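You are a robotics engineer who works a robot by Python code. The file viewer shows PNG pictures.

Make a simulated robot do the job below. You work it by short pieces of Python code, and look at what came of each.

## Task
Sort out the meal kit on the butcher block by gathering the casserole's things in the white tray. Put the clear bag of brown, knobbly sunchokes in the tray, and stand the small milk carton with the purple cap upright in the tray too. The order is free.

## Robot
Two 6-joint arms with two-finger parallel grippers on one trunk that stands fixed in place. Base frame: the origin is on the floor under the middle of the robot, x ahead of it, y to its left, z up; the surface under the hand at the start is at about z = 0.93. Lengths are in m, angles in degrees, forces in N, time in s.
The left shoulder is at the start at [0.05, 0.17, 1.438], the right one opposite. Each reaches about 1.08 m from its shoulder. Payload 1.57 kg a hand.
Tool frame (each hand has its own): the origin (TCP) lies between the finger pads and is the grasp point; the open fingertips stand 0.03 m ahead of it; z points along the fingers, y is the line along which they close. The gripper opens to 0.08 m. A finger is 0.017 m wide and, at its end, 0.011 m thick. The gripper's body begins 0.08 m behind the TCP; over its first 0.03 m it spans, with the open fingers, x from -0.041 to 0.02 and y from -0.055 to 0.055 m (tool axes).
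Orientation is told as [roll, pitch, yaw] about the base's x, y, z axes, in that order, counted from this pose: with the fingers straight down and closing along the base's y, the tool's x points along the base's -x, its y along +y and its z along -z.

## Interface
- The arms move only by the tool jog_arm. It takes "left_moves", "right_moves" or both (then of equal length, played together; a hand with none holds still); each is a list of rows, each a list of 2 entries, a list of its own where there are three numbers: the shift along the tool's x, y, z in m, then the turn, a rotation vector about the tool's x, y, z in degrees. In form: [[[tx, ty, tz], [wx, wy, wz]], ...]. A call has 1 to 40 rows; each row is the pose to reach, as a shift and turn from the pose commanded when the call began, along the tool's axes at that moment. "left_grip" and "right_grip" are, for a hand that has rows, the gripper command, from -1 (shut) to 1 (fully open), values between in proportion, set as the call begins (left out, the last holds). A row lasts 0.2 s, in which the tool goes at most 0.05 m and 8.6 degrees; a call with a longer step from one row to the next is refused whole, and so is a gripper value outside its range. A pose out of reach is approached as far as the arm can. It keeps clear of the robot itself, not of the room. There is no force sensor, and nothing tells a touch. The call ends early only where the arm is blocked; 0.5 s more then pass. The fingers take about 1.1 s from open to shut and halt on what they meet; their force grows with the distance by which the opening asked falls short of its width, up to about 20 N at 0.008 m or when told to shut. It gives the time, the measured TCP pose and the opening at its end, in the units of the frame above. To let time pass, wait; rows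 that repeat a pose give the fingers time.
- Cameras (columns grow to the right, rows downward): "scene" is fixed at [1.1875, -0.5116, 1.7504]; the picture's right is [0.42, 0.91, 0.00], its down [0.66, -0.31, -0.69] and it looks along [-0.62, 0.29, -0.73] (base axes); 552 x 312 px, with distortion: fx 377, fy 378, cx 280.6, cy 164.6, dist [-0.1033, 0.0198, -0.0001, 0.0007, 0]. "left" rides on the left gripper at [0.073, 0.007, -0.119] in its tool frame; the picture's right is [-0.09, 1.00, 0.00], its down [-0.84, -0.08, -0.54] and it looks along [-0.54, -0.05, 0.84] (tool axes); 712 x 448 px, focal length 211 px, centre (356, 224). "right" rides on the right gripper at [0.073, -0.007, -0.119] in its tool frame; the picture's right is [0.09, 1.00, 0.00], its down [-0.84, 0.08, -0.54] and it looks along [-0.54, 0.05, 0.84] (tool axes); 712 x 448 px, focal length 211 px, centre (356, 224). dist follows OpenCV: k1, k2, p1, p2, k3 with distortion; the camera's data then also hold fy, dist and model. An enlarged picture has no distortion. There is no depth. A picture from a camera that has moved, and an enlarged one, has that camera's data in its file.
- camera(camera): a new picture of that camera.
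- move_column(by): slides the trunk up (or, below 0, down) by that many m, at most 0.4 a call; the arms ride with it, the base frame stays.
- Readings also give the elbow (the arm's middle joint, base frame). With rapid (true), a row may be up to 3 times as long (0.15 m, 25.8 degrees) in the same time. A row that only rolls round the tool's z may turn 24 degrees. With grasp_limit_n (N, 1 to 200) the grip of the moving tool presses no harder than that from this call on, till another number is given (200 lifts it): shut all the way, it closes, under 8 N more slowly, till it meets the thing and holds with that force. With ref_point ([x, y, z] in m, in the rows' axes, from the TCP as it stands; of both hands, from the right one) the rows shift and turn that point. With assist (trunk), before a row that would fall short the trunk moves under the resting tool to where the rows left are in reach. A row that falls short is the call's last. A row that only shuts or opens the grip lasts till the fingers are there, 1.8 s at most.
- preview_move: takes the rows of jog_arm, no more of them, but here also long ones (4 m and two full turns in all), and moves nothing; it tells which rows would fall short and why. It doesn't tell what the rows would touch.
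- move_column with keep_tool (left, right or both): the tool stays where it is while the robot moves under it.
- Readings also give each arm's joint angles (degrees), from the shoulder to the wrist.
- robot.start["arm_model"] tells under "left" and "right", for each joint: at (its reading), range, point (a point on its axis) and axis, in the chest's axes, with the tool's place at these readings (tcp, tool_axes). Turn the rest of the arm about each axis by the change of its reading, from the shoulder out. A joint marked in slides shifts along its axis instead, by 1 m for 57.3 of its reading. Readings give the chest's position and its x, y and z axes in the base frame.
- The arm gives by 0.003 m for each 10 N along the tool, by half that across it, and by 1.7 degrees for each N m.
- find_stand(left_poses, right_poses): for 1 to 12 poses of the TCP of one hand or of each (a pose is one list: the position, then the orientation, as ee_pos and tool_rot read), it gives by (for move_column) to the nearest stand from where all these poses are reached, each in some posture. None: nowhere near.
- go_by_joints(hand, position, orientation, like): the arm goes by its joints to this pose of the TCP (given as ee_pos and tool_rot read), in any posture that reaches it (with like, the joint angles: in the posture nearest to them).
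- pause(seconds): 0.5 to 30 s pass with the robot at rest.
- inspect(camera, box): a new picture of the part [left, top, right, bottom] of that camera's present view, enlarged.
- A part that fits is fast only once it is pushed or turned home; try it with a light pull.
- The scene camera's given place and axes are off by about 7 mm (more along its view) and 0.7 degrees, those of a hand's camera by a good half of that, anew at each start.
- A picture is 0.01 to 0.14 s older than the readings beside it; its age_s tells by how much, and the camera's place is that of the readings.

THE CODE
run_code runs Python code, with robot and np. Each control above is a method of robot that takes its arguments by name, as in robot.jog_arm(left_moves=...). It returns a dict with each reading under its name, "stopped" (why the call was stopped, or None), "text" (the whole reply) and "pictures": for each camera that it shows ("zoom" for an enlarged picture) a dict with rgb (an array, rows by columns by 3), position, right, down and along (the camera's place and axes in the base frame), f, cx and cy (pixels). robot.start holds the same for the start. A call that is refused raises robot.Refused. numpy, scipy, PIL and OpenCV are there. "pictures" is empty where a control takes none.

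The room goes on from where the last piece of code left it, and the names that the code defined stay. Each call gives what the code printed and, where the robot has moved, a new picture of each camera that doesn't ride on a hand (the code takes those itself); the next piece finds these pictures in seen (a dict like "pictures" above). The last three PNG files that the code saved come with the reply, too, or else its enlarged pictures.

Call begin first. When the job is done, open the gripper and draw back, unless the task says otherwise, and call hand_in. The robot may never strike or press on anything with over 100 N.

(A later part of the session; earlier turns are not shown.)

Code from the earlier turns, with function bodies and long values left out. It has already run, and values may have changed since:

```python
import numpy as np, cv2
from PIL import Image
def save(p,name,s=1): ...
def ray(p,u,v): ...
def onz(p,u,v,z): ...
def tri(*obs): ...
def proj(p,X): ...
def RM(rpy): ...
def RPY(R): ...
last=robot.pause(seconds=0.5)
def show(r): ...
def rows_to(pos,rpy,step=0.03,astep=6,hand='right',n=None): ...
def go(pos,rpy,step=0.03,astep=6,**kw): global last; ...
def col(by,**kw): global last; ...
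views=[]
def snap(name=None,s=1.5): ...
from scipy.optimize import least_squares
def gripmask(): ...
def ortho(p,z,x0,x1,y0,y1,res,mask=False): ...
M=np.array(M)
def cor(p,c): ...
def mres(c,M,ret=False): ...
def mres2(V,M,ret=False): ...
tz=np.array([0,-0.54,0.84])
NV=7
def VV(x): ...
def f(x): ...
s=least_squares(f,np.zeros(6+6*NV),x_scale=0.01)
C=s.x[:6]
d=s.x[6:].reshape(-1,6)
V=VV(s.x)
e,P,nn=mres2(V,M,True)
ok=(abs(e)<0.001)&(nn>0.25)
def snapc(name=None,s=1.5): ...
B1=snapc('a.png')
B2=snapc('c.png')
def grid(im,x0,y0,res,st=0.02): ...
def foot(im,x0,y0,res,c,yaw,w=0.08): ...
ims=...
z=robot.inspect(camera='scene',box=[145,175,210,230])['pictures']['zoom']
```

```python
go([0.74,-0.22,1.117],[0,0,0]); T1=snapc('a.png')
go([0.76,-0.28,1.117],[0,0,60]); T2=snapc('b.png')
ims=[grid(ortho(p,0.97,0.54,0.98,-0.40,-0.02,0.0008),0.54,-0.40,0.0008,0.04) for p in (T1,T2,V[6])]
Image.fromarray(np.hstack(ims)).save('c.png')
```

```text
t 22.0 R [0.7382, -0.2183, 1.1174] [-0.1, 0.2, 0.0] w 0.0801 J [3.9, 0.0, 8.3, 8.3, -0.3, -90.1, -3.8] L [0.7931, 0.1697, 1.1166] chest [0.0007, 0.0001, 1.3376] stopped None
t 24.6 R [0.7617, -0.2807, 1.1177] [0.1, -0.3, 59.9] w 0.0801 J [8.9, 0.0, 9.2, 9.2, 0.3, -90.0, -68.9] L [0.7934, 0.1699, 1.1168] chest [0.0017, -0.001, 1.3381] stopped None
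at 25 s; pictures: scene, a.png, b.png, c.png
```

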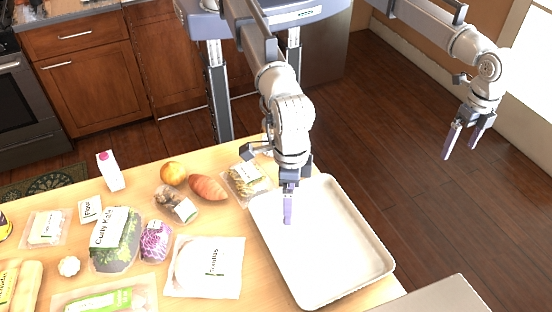

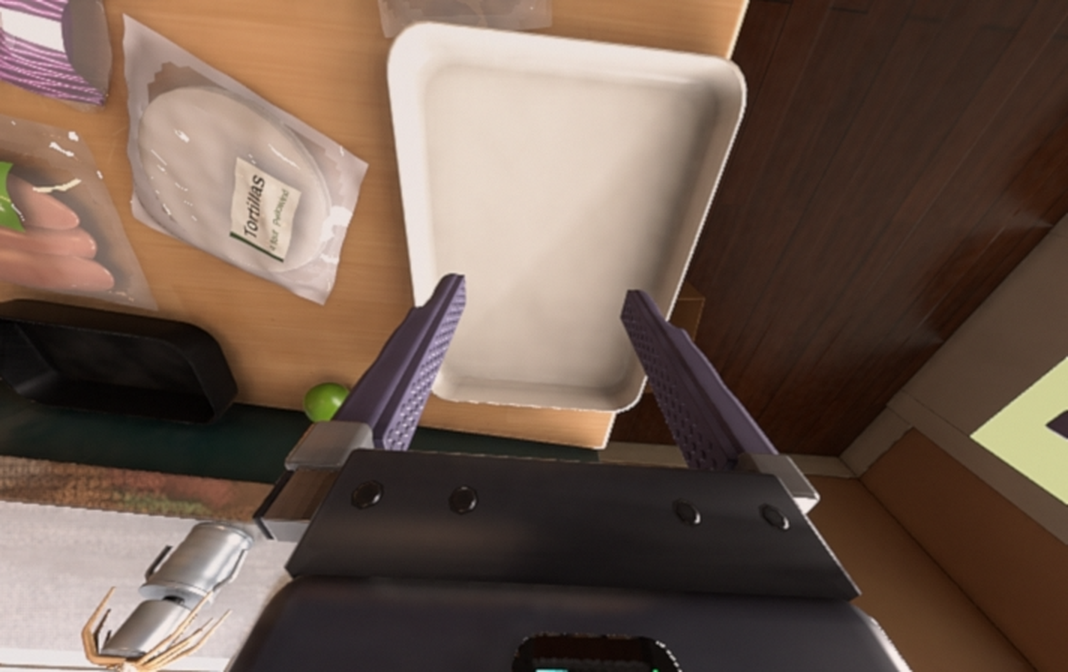

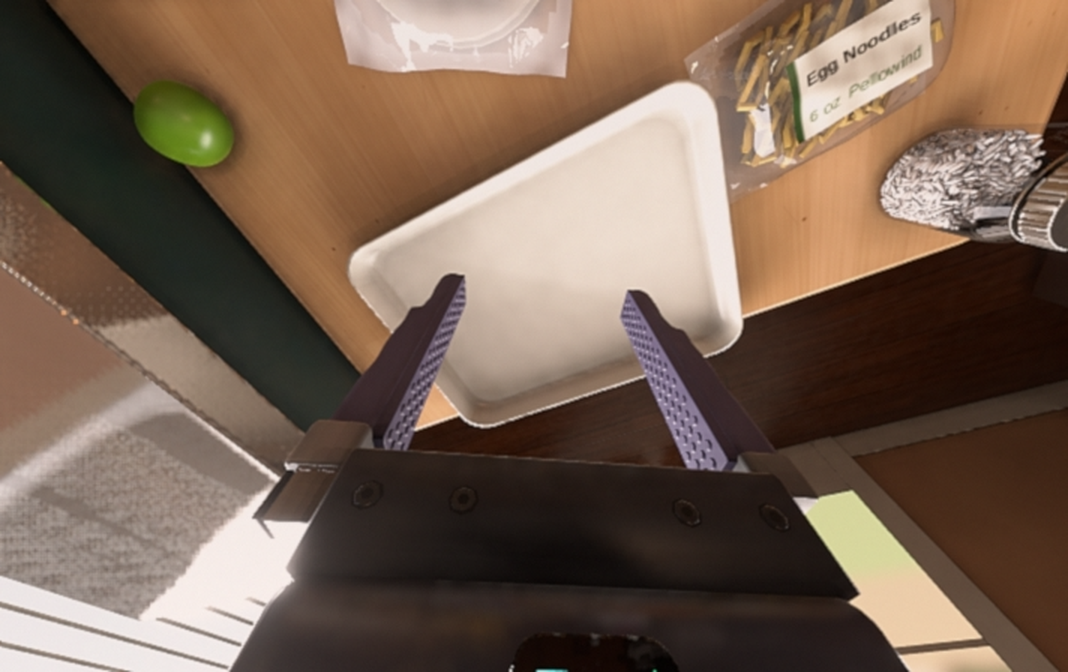

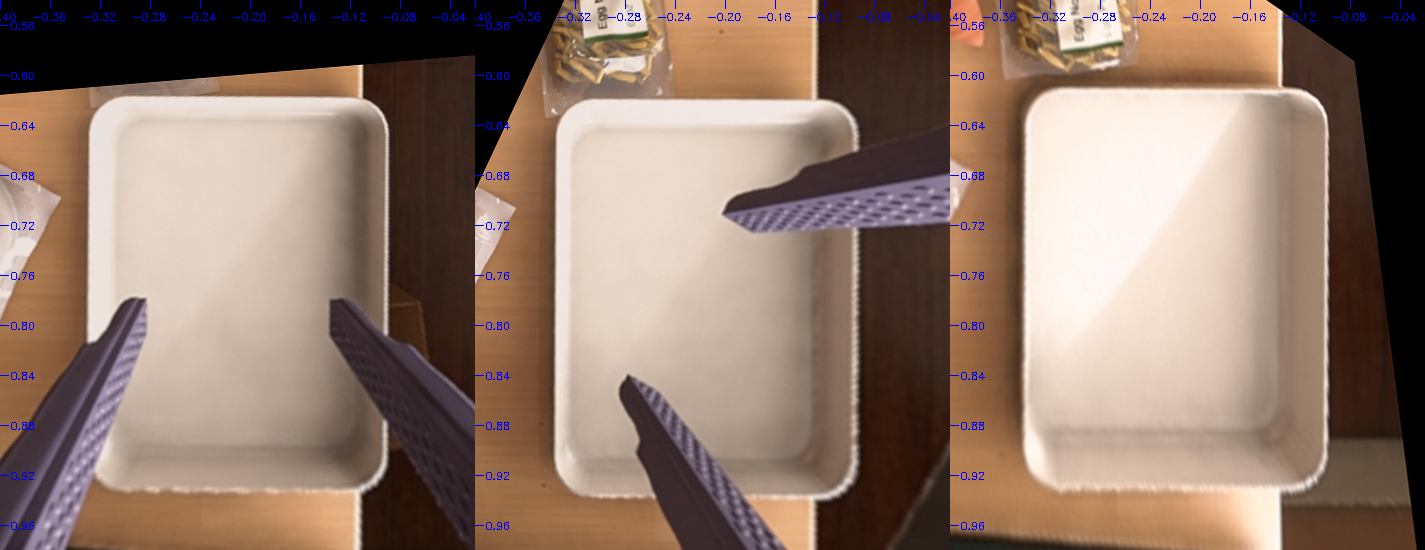

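```python
go([0.533,-0.5075,1.117],[0,0,26]); col(-0.085)
go([0.533,-0.5075,last['right_ee_pos'][2]],[0,0,26],right_grip=0.95)
B3=snapc('a.png')
im=foot(grid(ortho(B3,0.952,0.42,0.64,-0.61,-0.41,0.0004),0.42,-0.61,0.0004),0.42,-0.61,0.0004,last['right_ee_pos'][:2],last['right_tool_rot'][2],last['right_grip_width'])
Image.fromarray(im).save('b.png')
```

```text
t 27.4 R [0.5338, -0.5087, 1.1176] [-0.3, -0.1, 26.3] w 0.0801 J [35.0, 0.0, 5.4, 5.4, 0.0, -89.6, -61.3] L [0.7932, 0.1697, 1.117] chest [0.0014, -0.0012, 1.3381] stopped None
t 28.9 R [0.5329, -0.5074, 1.0322] [-0.5, -0.1, 26.2] w 0.0801 J [34.9, 0.0, 5.4, 5.4, -0.1, -89.6, -61.3] L [0.7932, 0.1699, 1.0334] chest [-0.0001, -0.0012, 1.2536] stopped None
t 29.7 R [0.5345, -0.5088, 1.033] [0.1, 0.2, 25.8] w 0.0801 J [34.9, 0.0, 5.5, 5.5, -0.2, -90.1, -60.7] L [0.7933, 0.1698, 1.0329] chest [-0.0, -0.0013, 1.2531] stopped None
at 30 s; pictures: scene, a.png, b.png
```

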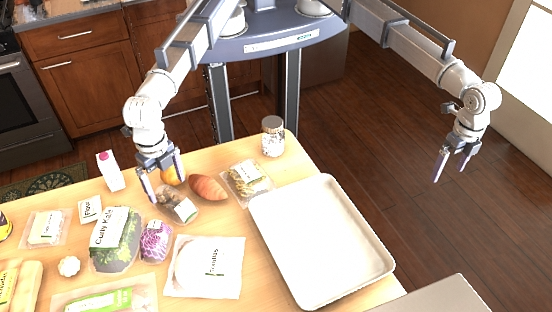

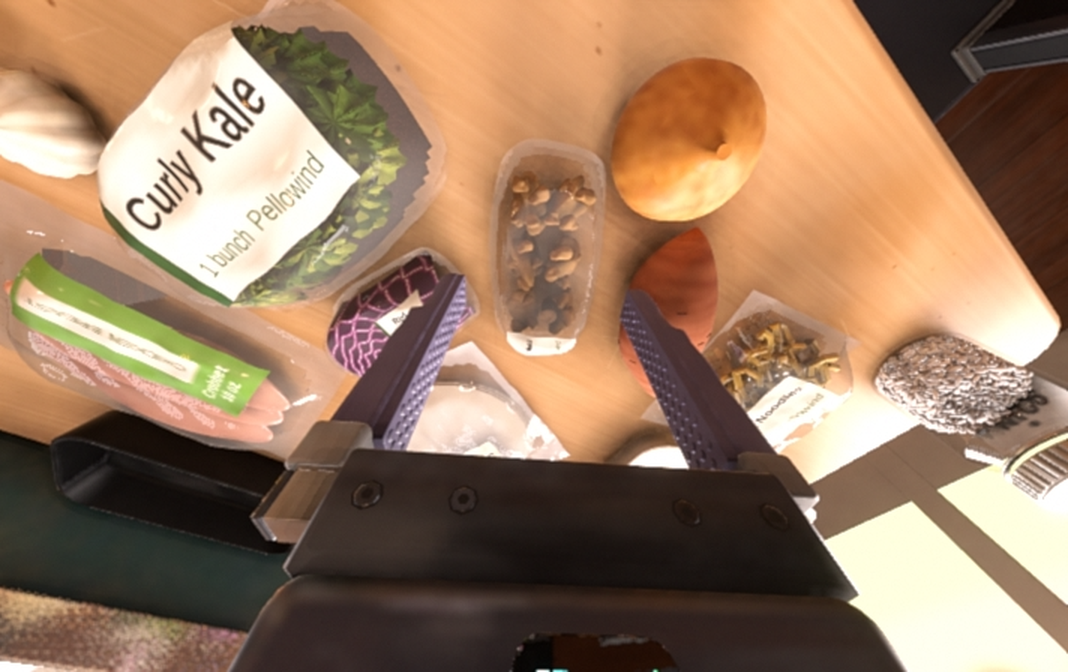

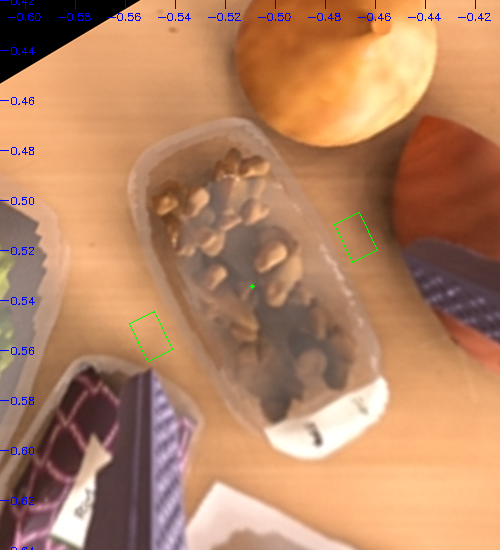

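```python
go([0.529,-0.5098,1.033],[0,0,26],right_grip=0.9)
last=robot.pause(seconds=0.6); show(last)
col(-0.035); snapc('a.png')
z=robot.inspect(camera='scene',box=[125,140,230,240])['pictures']['zoom']; save(z,'b.png',1.5)
```

```text
t 30.5 R [0.5276, -0.51, 1.0313] [0.3, -0.3, 25.9] w 0.0758 J [35.5, 0.0, 5.4, 5.4, 0.3, -90.3, -61.4] L [0.7927, 0.1699, 1.0311] chest [0.0001, -0.0013, 1.2531] stopped None
t 31.1 R [0.5276, -0.5102, 1.0313] [0.3, -0.2, 25.8] w 0.0758 J [35.5, 0.0, 5.4, 5.4, 0.3, -90.3, -61.4] L [0.7927, 0.1699, 1.0312] chest [-0.0, -0.0013, 1.2531] stopped None
t 32.1 R [0.5286, -0.5083, 0.998] [0.3, -0.3, 25.8] w 0.0758 J [35.5, 0.0, 5.3, 5.3, 0.3, -90.3, -61.3] L [0.7937, 0.1698, 0.9962] chest [0.0008, -0.0015, 1.2166] stopped None
at 32 s; pictures: scene, a.png, b.png
```

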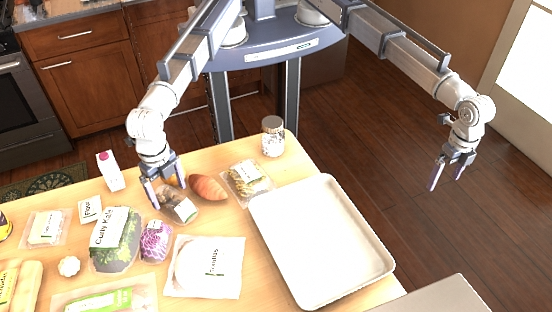

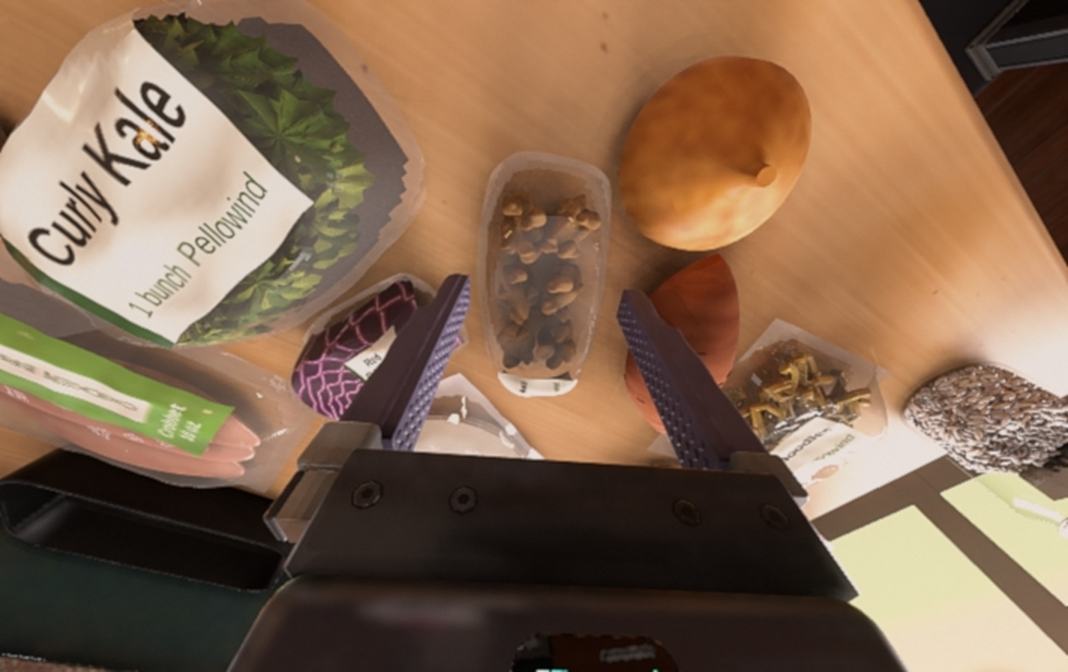

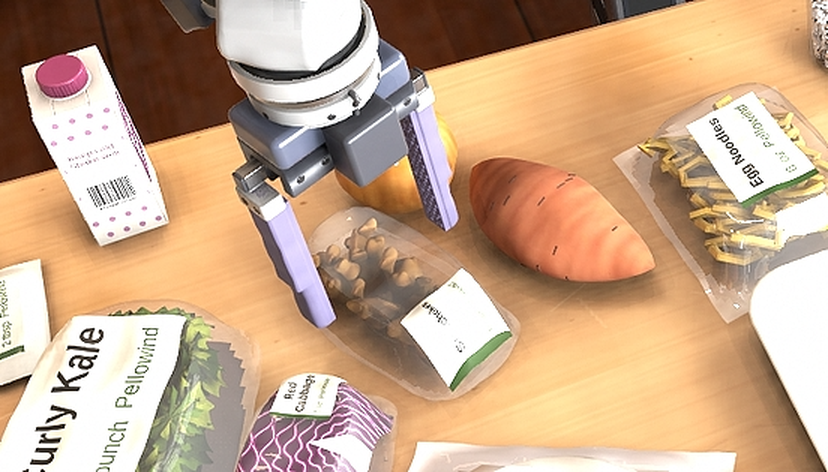

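```python
col(-0.027); snapc('a.png')
def grip(g,**kw):
    global last
    last=robot.jog_arm(right_moves=[[[0,0,0],[0,0,0]]],right_grip=g,**kw); show(last); return last
if last['stopped'] is None and last['right_ee_pos'][2]<0.975:
    grip(-1,grasp_limit_n=15)
    last=robot.pause(seconds=0.6); show(last)
    snapc('b.png')
z=robot.inspect(camera='scene',box=[125,140,230,240])['pictures']['zoom']; save(z,'c.png',1.5)
```

```text
t 33.2 R [0.5286, -0.5094, 0.9697] [0.3, -0.2, 25.8] w 0.0758 J [35.5, 0.0, 5.4, 5.4, 0.3, -90.3, -61.4] L [0.7932, 0.1693, 0.9699] chest [0.0003, 0.0003, 1.1899] stopped None
t 36.5 R [0.5283, -0.5095, 0.9696] [0.3, -0.4, 25.8] w 0.0122 J [35.6, 0.0, 5.3, 5.3, 0.5, -90.1, -61.4] L [0.7932, 0.1701, 0.9702] chest [0.0005, 0.0002, 1.1899] stopped None
t 37.3 R [0.5285, -0.5096, 0.9696] [0.1, -0.3, 26.4] w 0.009 J [35.5, 0.0, 5.3, 5.3, 0.2, -90.0, -61.8] L [0.7931, 0.17, 0.9703] chest [0.0004, 0.0002, 1.1899] stopped None
at 38 s; pictures: scene, a.png, b.png, c.png
```

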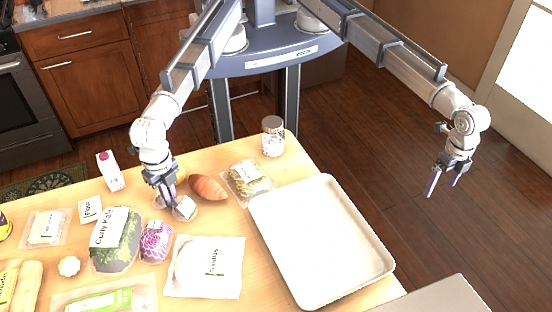

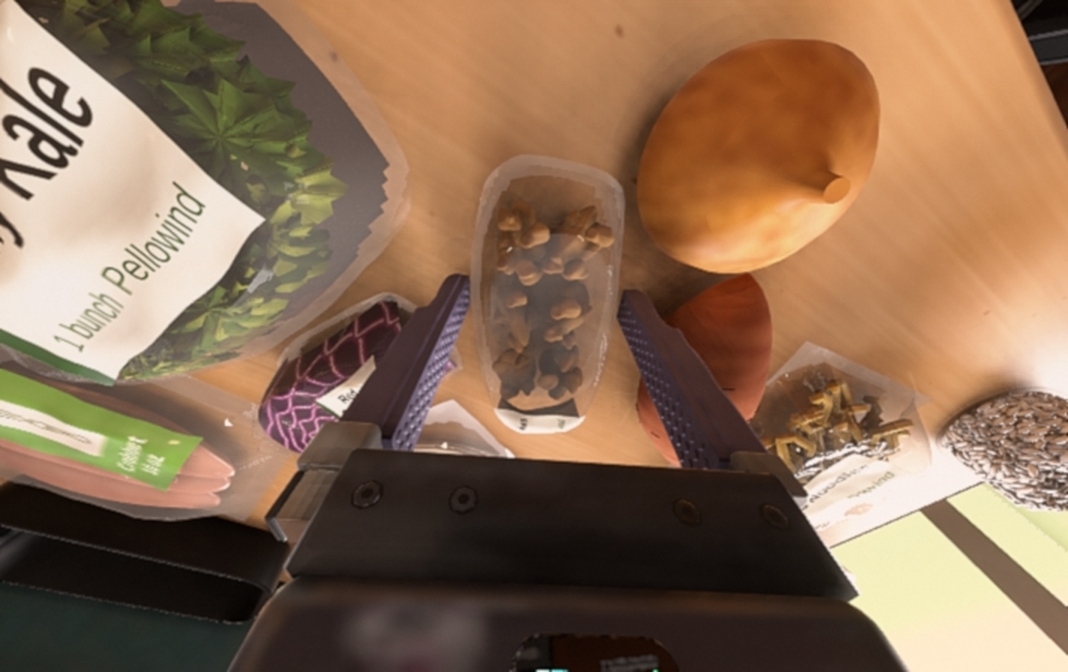

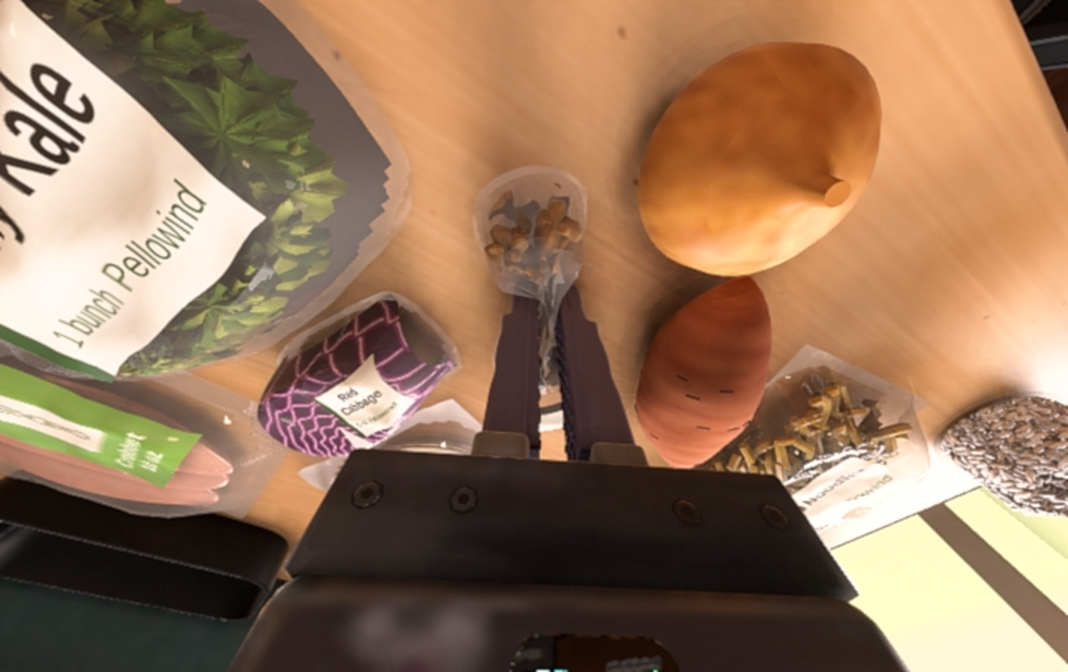

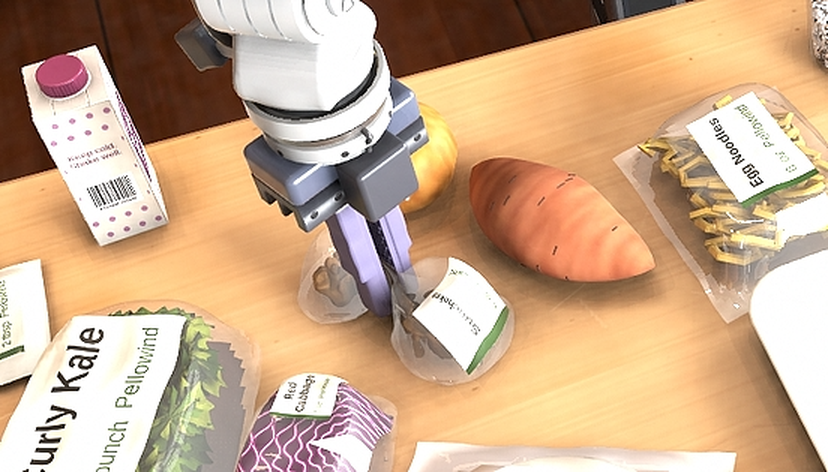

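```python
col(0.03); last=robot.pause(seconds=0.6); show(last)
snapc('a.png')
z=robot.inspect(camera='scene',box=[125,140,230,240])['pictures']['zoom']; save(z,'c.png',1.5)
```

```text
t 42.1 R [0.5288, -0.5104, 1.0001] [0.2, -0.2, 26.4] w 0.0051 J [35.5, 0.0, 5.3, 5.3, 0.2, -90.1, -61.8] L [0.7936, 0.1692, 1.0] chest [0.0012, -0.0016, 1.2207] stopped None
t 42.8 R [0.5288, -0.5103, 1.0002] [0.2, -0.2, 26.4] w 0.0051 J [35.4, 0.0, 5.3, 5.3, 0.2, -90.1, -61.7] L [0.7936, 0.1691, 1.0001] chest [0.0011, -0.0016, 1.2208] stopped None
at 44 s; pictures: scene, a.png, c.png
```

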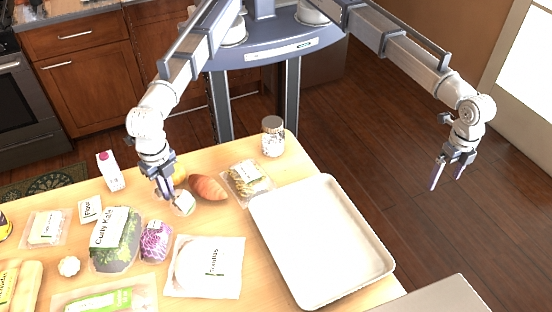

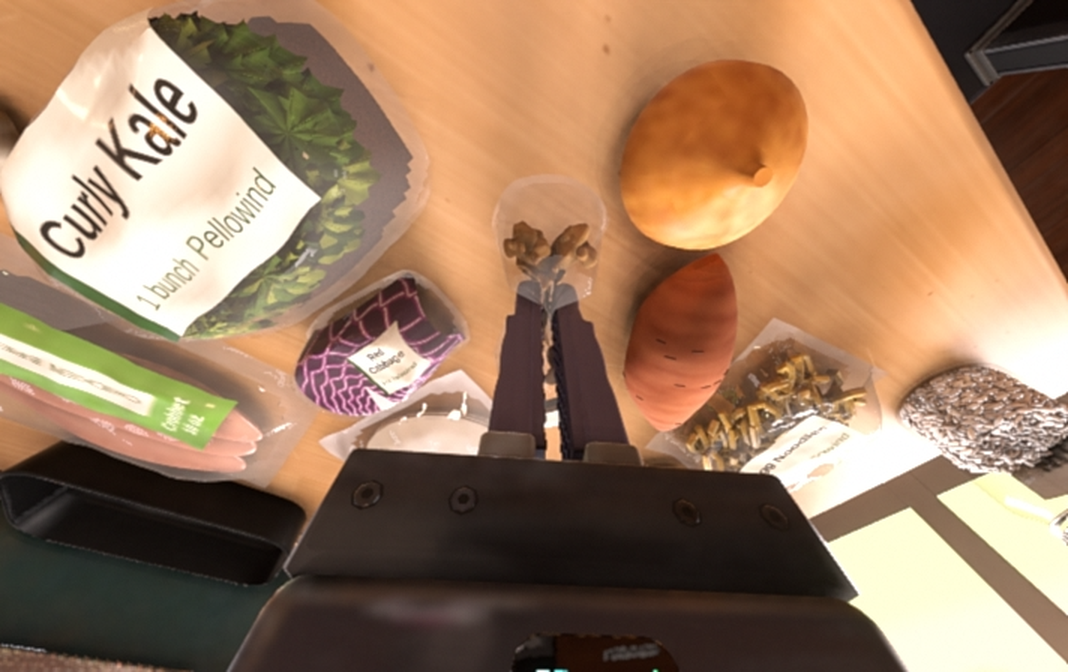

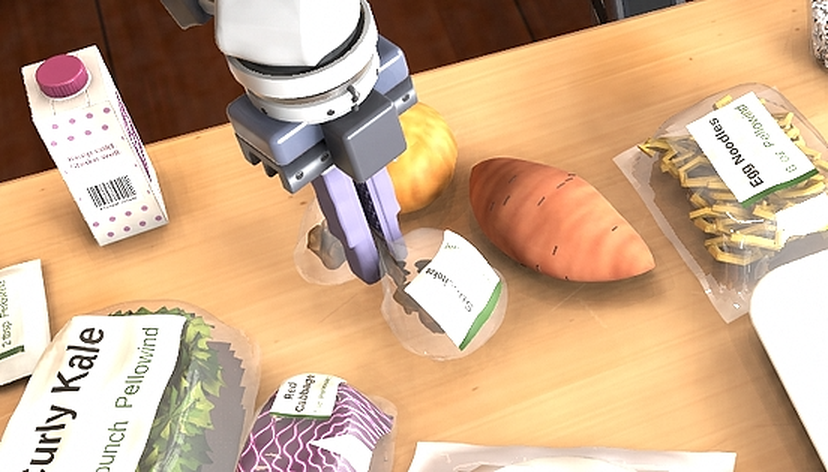

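```python
col(0.055); last=robot.pause(seconds=1.0); show(last)
snapc('a.png')
z=robot.inspect(camera='scene',box=[115,130,220,230])['pictures']['zoom']; save(z,'c.png',1.5)
```

```text
t 48.1 R [0.5281, -0.5095, 1.0557] [0.2, -0.2, 26.4] w 0.0055 J [35.5, 0.0, 5.3, 5.3, 0.2, -90.1, -61.8] L [0.7937, 0.17, 1.0541] chest [0.0004, -0.0007, 1.276] stopped None
t 49.2 R [0.528, -0.5095, 1.0558] [0.2, -0.2, 26.4] w 0.0055 J [35.5, 0.0, 5.3, 5.3, 0.2, -90.1, -61.8] L [0.7935, 0.1698, 1.0543] chest [0.0003, -0.0007, 1.276] stopped None
at 50 s; pictures: scene, a.png, c.png
```

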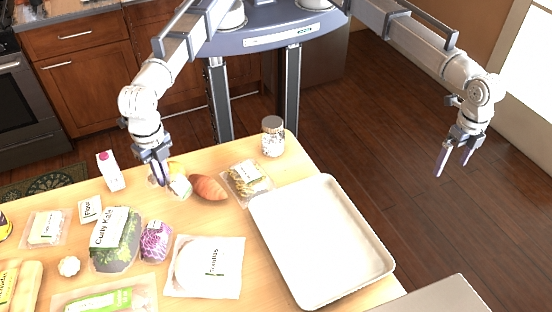

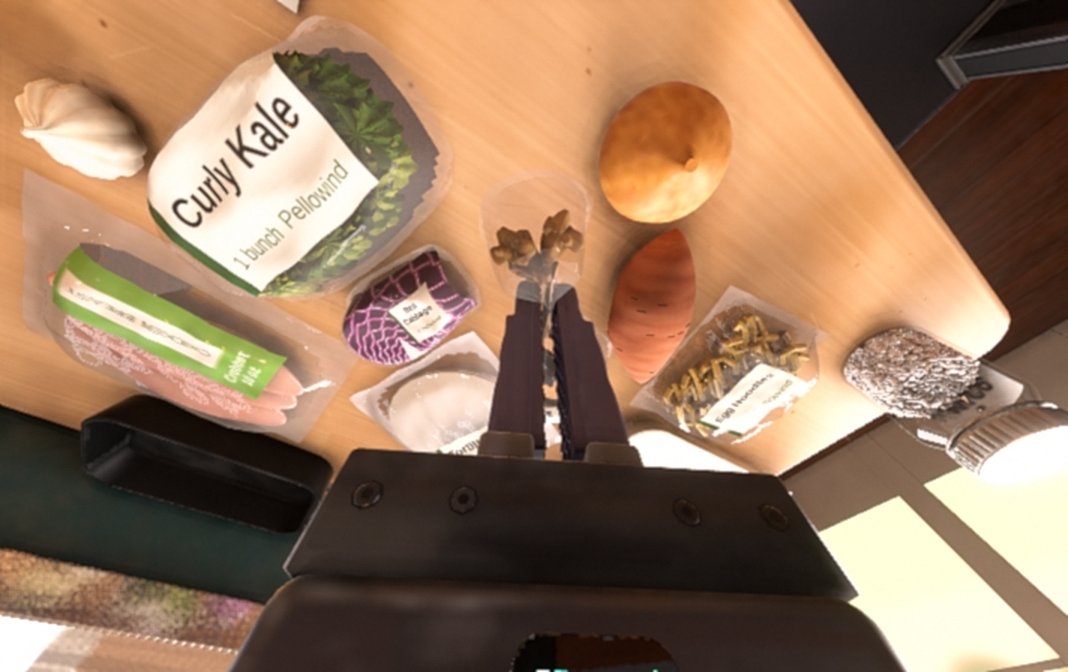

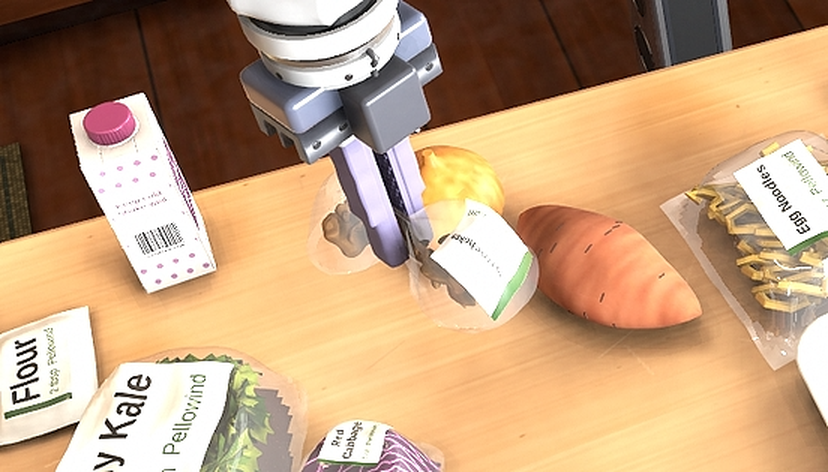

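```python
def gos(pos,rpy,n=20,**kw):
    global last
    d,w=rows_to(pos,rpy,n=1)[0];d=np.array(d);w=np.array(w)
    rows=[[(d*s).tolist(),(w*s).tolist()] for s in (1-np.cos(np.pi*np.arange(1,n+1)/n))/2]
    last=robot.jog_arm(right_moves=rows,**kw); show(last); return last
gos([0.815,-0.235,1.056],[0,0,5],n=22)
snapc('a.png')
z=robot.inspect(camera='scene',box=[235,160,405,312])['pictures']['zoom']; save(z,'c.png',1.5)
```

```text
t 57.7 R [0.817, -0.2365, 1.0543] [-0.1, 0.0, 4.9] w 0.0052 J [4.9, 0.0, 10.6, 10.6, -0.2, -89.9, -9.8] L [0.7939, 0.1703, 1.0538] chest [0.0009, -0.0002, 1.276] stopped None
at 59 s; pictures: scene, a.png, c.png
```

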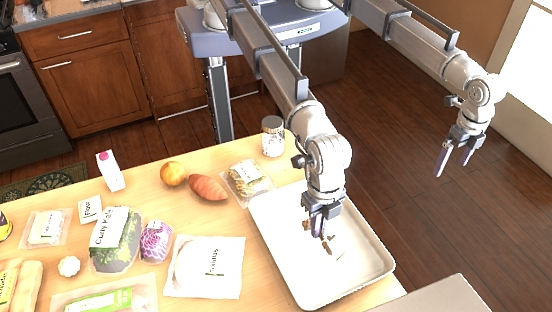

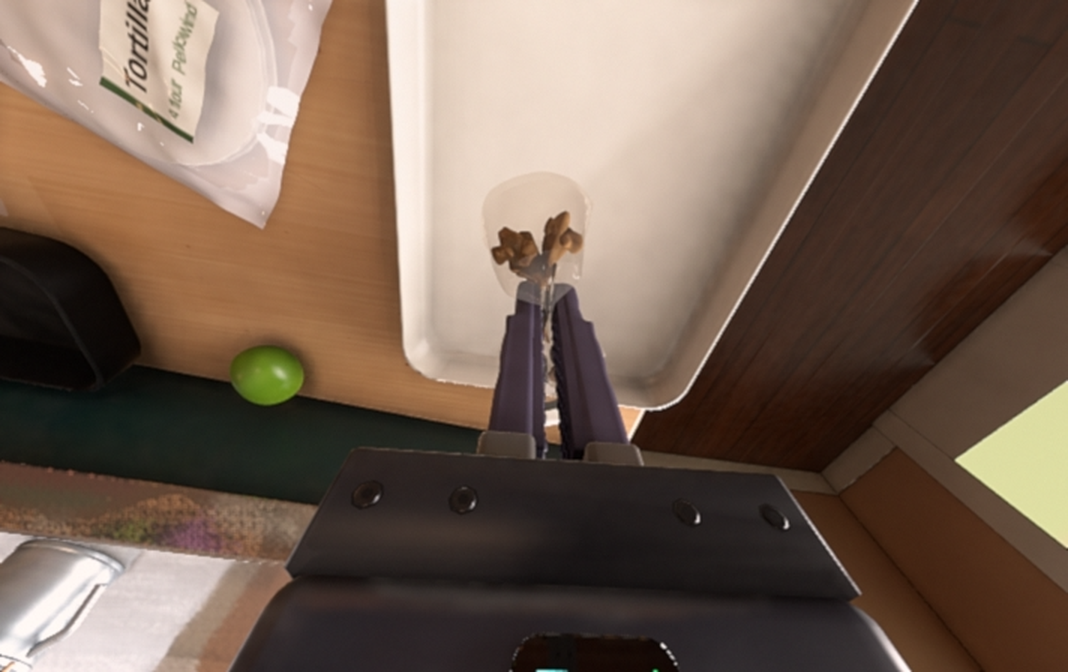

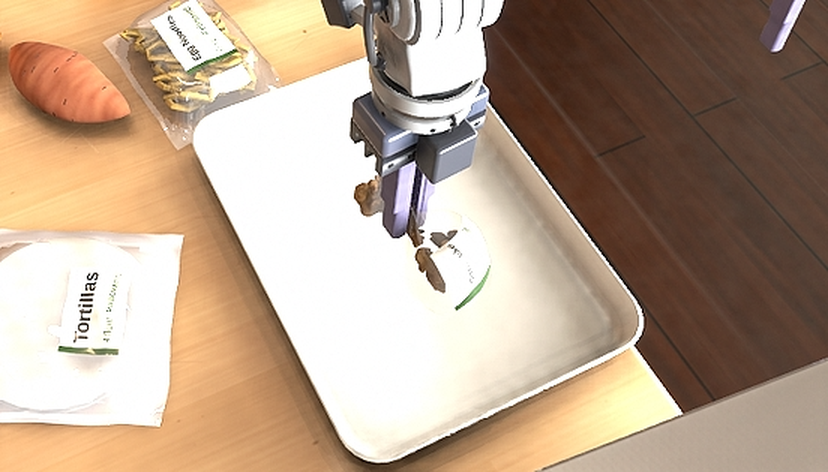

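```python
col(-0.055); col(0.975-last['right_ee_pos'][2]); snapc('a.png')
for g in (-0.5,0.1,0.6,1.0): grip(g)
snapc('b.png')
z=robot.inspect(camera='scene',box=[235,160,405,312])['pictures']['zoom']; save(z,'c.png',1.5)
```

```text
t 62.7 R [0.8179, -0.2365, 1.0007] [-0.1, 0.0, 4.9] w 0.0053 J [4.9, 0.0, 10.6, 10.6, -0.1, -89.9, -9.8] L [0.7935, 0.1702, 0.9997] chest [0.0017, -0.0002, 1.2214] stopped None
t 63.9 R [0.8167, -0.237, 0.9742] [-0.2, -0.1, 4.9] w 0.0053 J [4.9, 0.0, 10.5, 10.5, -0.1, -89.8, -9.8] L [0.7927, 0.1691, 0.9755] chest [0.0011, -0.0001, 1.1959] stopped None
t 65.7 R [0.8167, -0.2354, 0.9755] [-0.1, 0.0, 5.0] w 0.0196 J [4.9, 0.0, 10.6, 10.6, -0.1, -90.0, -9.8] L [0.7931, 0.1684, 0.9743] chest [0.0011, 0.0017, 1.1948] stopped None
t 66.7 R [0.8169, -0.2362, 0.9745] [-0.1, 0.1, 4.7] w 0.0443 J [4.9, 0.0, 10.6, 10.6, -0.1, -90.0, -9.6] L [0.7932, 0.1683, 0.974] chest [0.0013, 0.0016, 1.1948] stopped None
t 67.7 R [0.817, -0.2358, 0.9745] [-0.1, 0.1, 4.7] w 0.0645 J [4.9, 0.0, 10.6, 10.6, -0.1, -90.1, -9.6] L [0.7932, 0.1683, 0.9741] chest [0.0013, 0.0016, 1.1948] stopped None
t 68.5 R [0.8183, -0.2361, 0.9751] [-0.1, 0.2, 4.7] w 0.08 J [4.9, 0.0, 10.6, 10.6, -0.1, -90.1, -9.6] L [0.7932, 0.1684, 0.9741] chest [0.0013, 0.0016, 1.1948] stopped None
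at 69 s; pictures: scene, a.png, b.png, c.png
```

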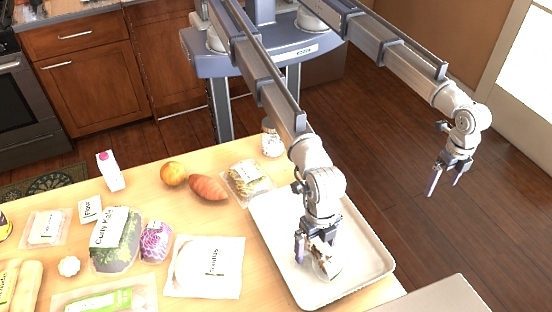

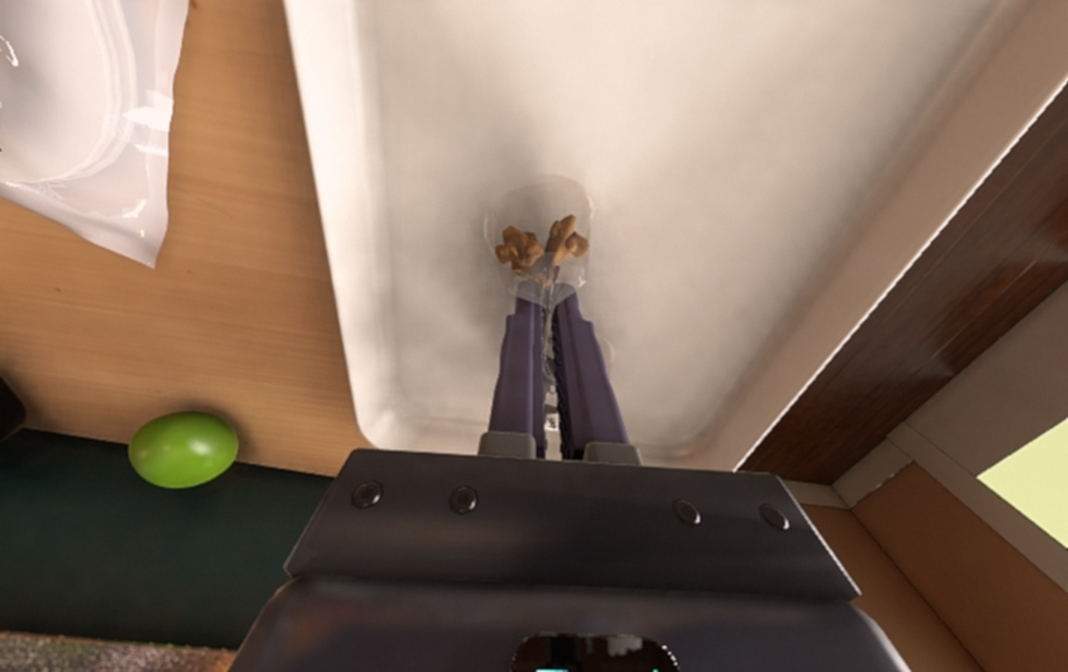

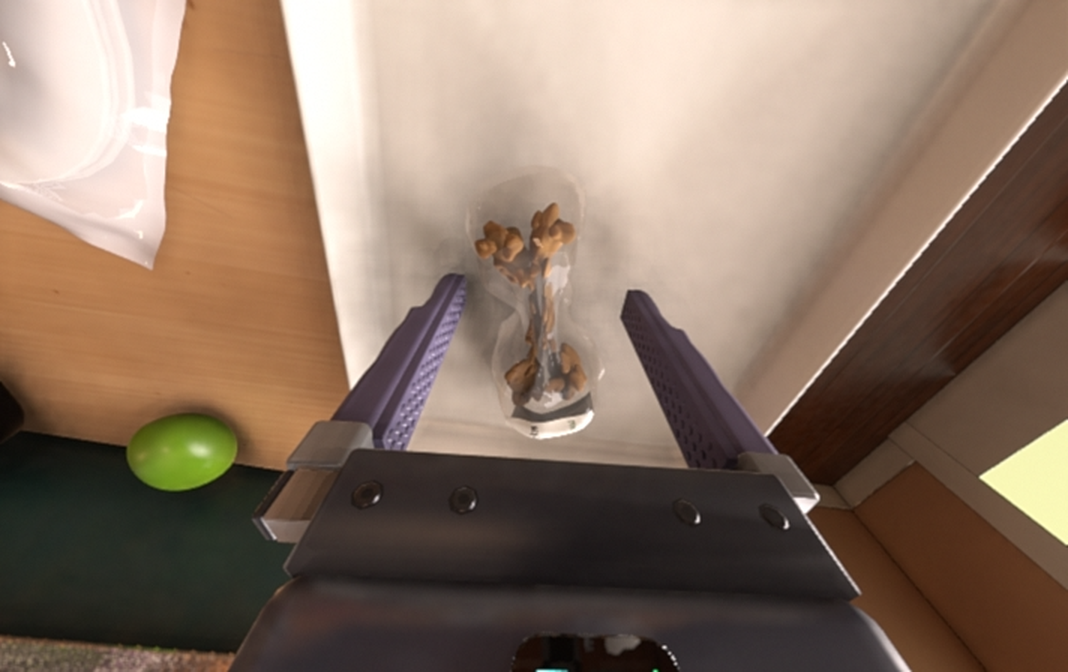

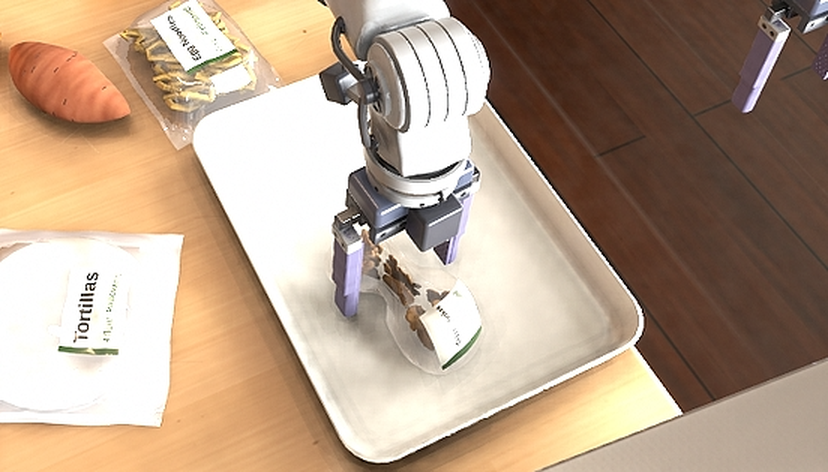

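```python
col(0.16); snapc('a.png')
gos([0.42,-0.637,last['right_ee_pos'][2]],[0,0,0],n=22); K1=snapc('b.png')
gos([0.386,-0.637,last['right_ee_pos'][2]],[0,0,0],n=5); K2=snapc()
ims=[foot(grid(ortho(p,1.03,0.32,0.46,-0.70,-0.57,0.0003),0.32,-0.70,0.0003),0.32,-0.70,0.0003,[0.386,-0.637],0) for p in (K1,K2,V[1])]
ims2=[foot(grid(ortho(p,0.933,0.32,0.46,-0.70,-0.57,0.0003),0.32,-0.70,0.0003),0.32,-0.70,0.0003,[0.386,-0.637],0) for p in (V[0],V[4],V[6])]
Image.fromarray(np.vstack([np.hstack(ims),np.hstack(ims2)])).save('c.png')
```

```text
t 71.1 R [0.8167, -0.2367, 1.1353] [-0.1, 0.2, 4.7] w 0.08 J [4.9, 0.0, 10.6, 10.6, -0.1, -90.1, -9.6] L [0.7933, 0.1694, 1.1345] chest [0.0011, -0.0001, 1.3549] stopped None
t 76.0 R [0.4189, -0.6361, 1.1338] [-0.1, 0.0, 0.3] w 0.08 J [51.6, 0.0, 5.6, 5.6, -0.1, -89.9, -51.9] L [0.7921, 0.1693, 1.135] chest [0.0007, -0.0005, 1.3549] stopped None
t 77.4 R [0.3868, -0.637, 1.1339] [-0.1, 0.0, -0.3] w 0.08 J [54.2, 0.0, 5.0, 5.0, 0.0, -90.0, -53.9] L [0.7921, 0.1693, 1.135] chest [0.0007, -0.0005, 1.3549] stopped None
at 77 s; pictures: scene, a.png, b.png, c.png
```

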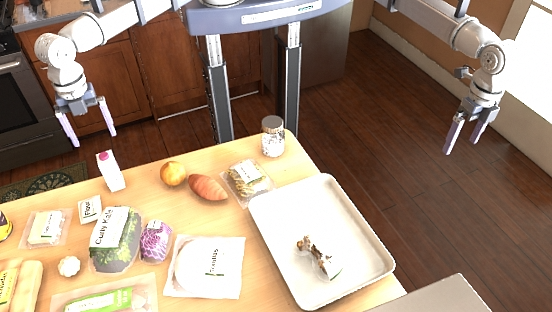

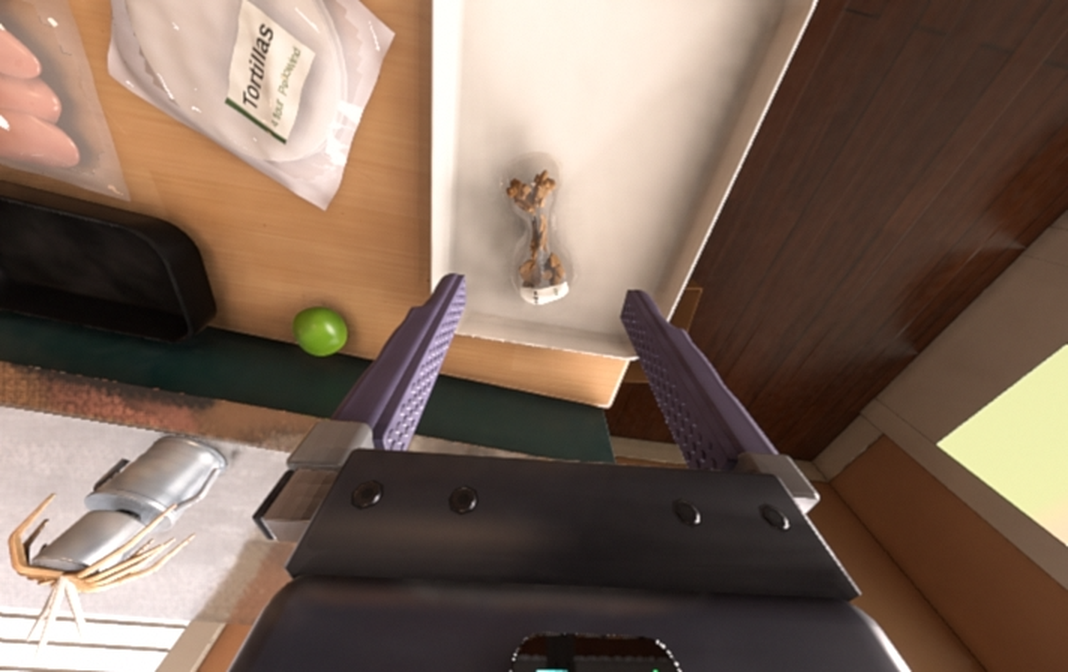

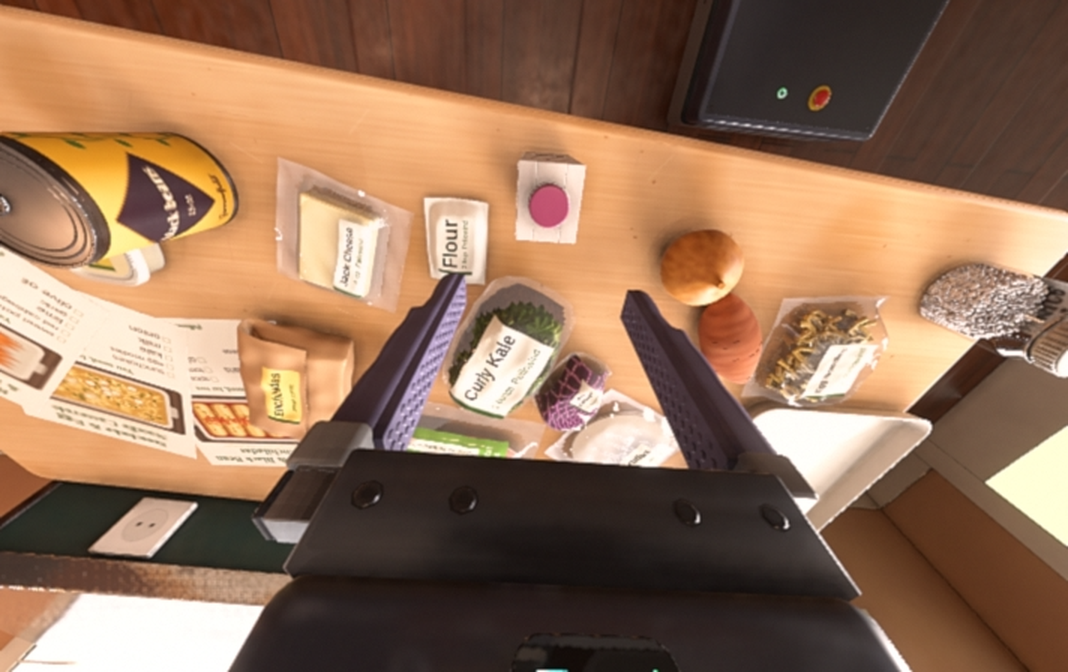

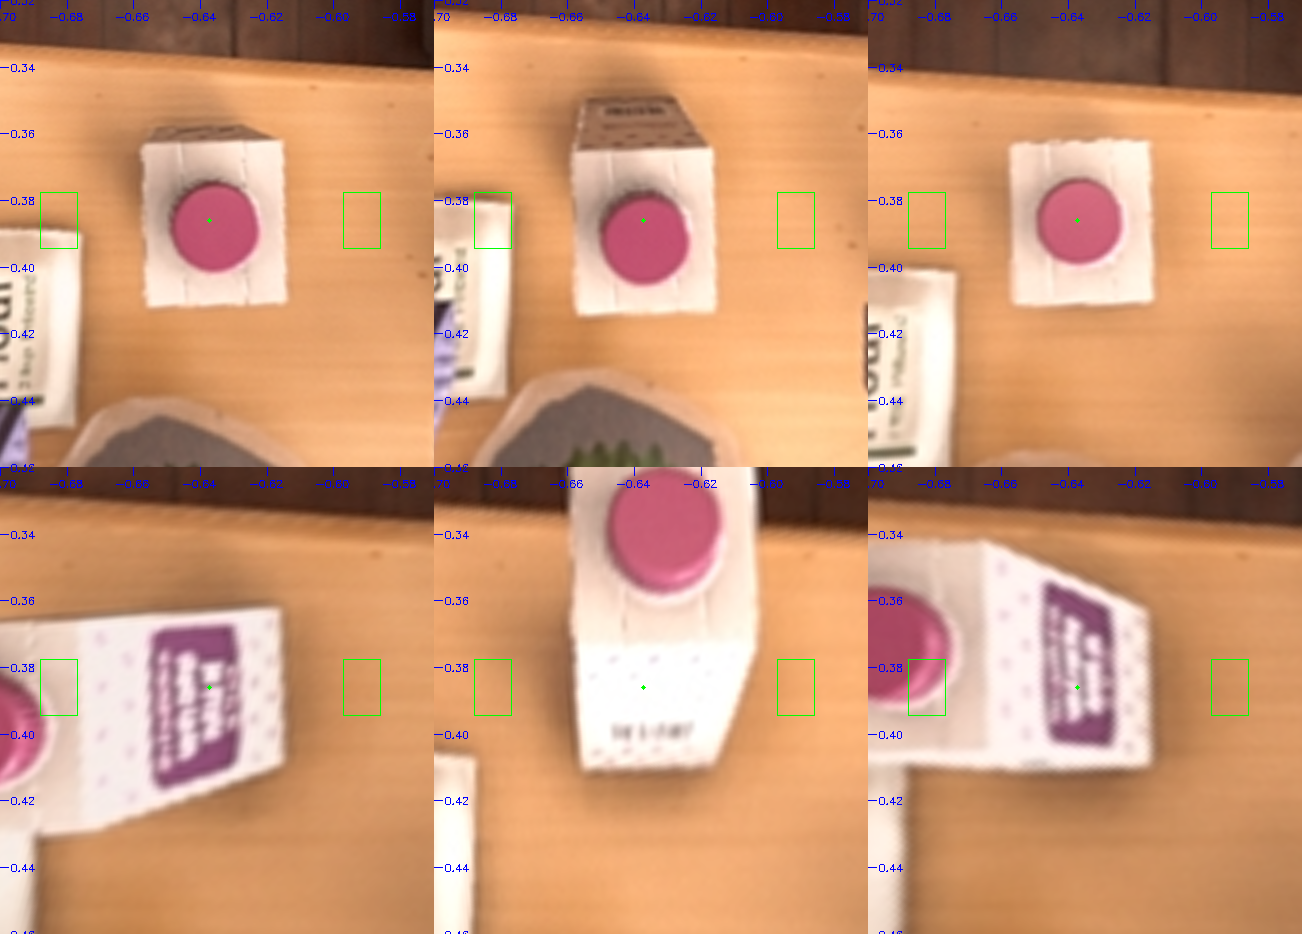

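```python
go([0.386,-0.636,last['right_ee_pos'][2]],[0,0,1.5])
col(1.05-last['right_ee_pos'][2]); 
go([0.386,-0.636,last['right_ee_pos'][2]],[0,0,1.5]); snapc('a.png')
col(1.002-last['right_ee_pos'][2]); snapc('b.png')
z=robot.inspect(camera='scene',box=[60,105,160,205])['pictures']['zoom']; save(z,'c.png',1.5)
```

```text
t 78.2 R [0.3857, -0.636, 1.1344] [0.4, 0.0, 1.5] w 0.08 J [54.3, 0.0, 5.0, 5.0, 0.2, -90.2, -56.0] L [0.7921, 0.1694, 1.135] chest [0.0006, -0.0004, 1.3549] stopped None
t 79.7 R [0.3867, -0.6365, 1.0495] [0.4, 0.0, 1.5] w 0.08 J [54.3, 0.0, 5.0, 5.0, 0.2, -90.2, -55.9] L [0.7936, 0.1692, 1.0503] chest [0.0006, 0.0, 1.2702] stopped None
t 80.2 R [0.3862, -0.6365, 1.0494] [-0.2, -0.1, 1.6] w 0.08 J [54.3, 0.0, 4.9, 4.9, 0.0, -89.5, -55.9] L [0.7936, 0.1691, 1.0501] chest [0.0007, 0.0, 1.2701] stopped None
t 81.4 R [0.3855, -0.6374, 1.0022] [-0.2, -0.1, 1.6] w 0.08 J [54.3, 0.0, 4.9, 4.9, 0.0, -89.6, -55.9] L [0.793, 0.1695, 1.0024] chest [0.0015, -0.0004, 1.2226] stopped None
at 81 s; pictures: scene, a.png, b.png, c.png
```

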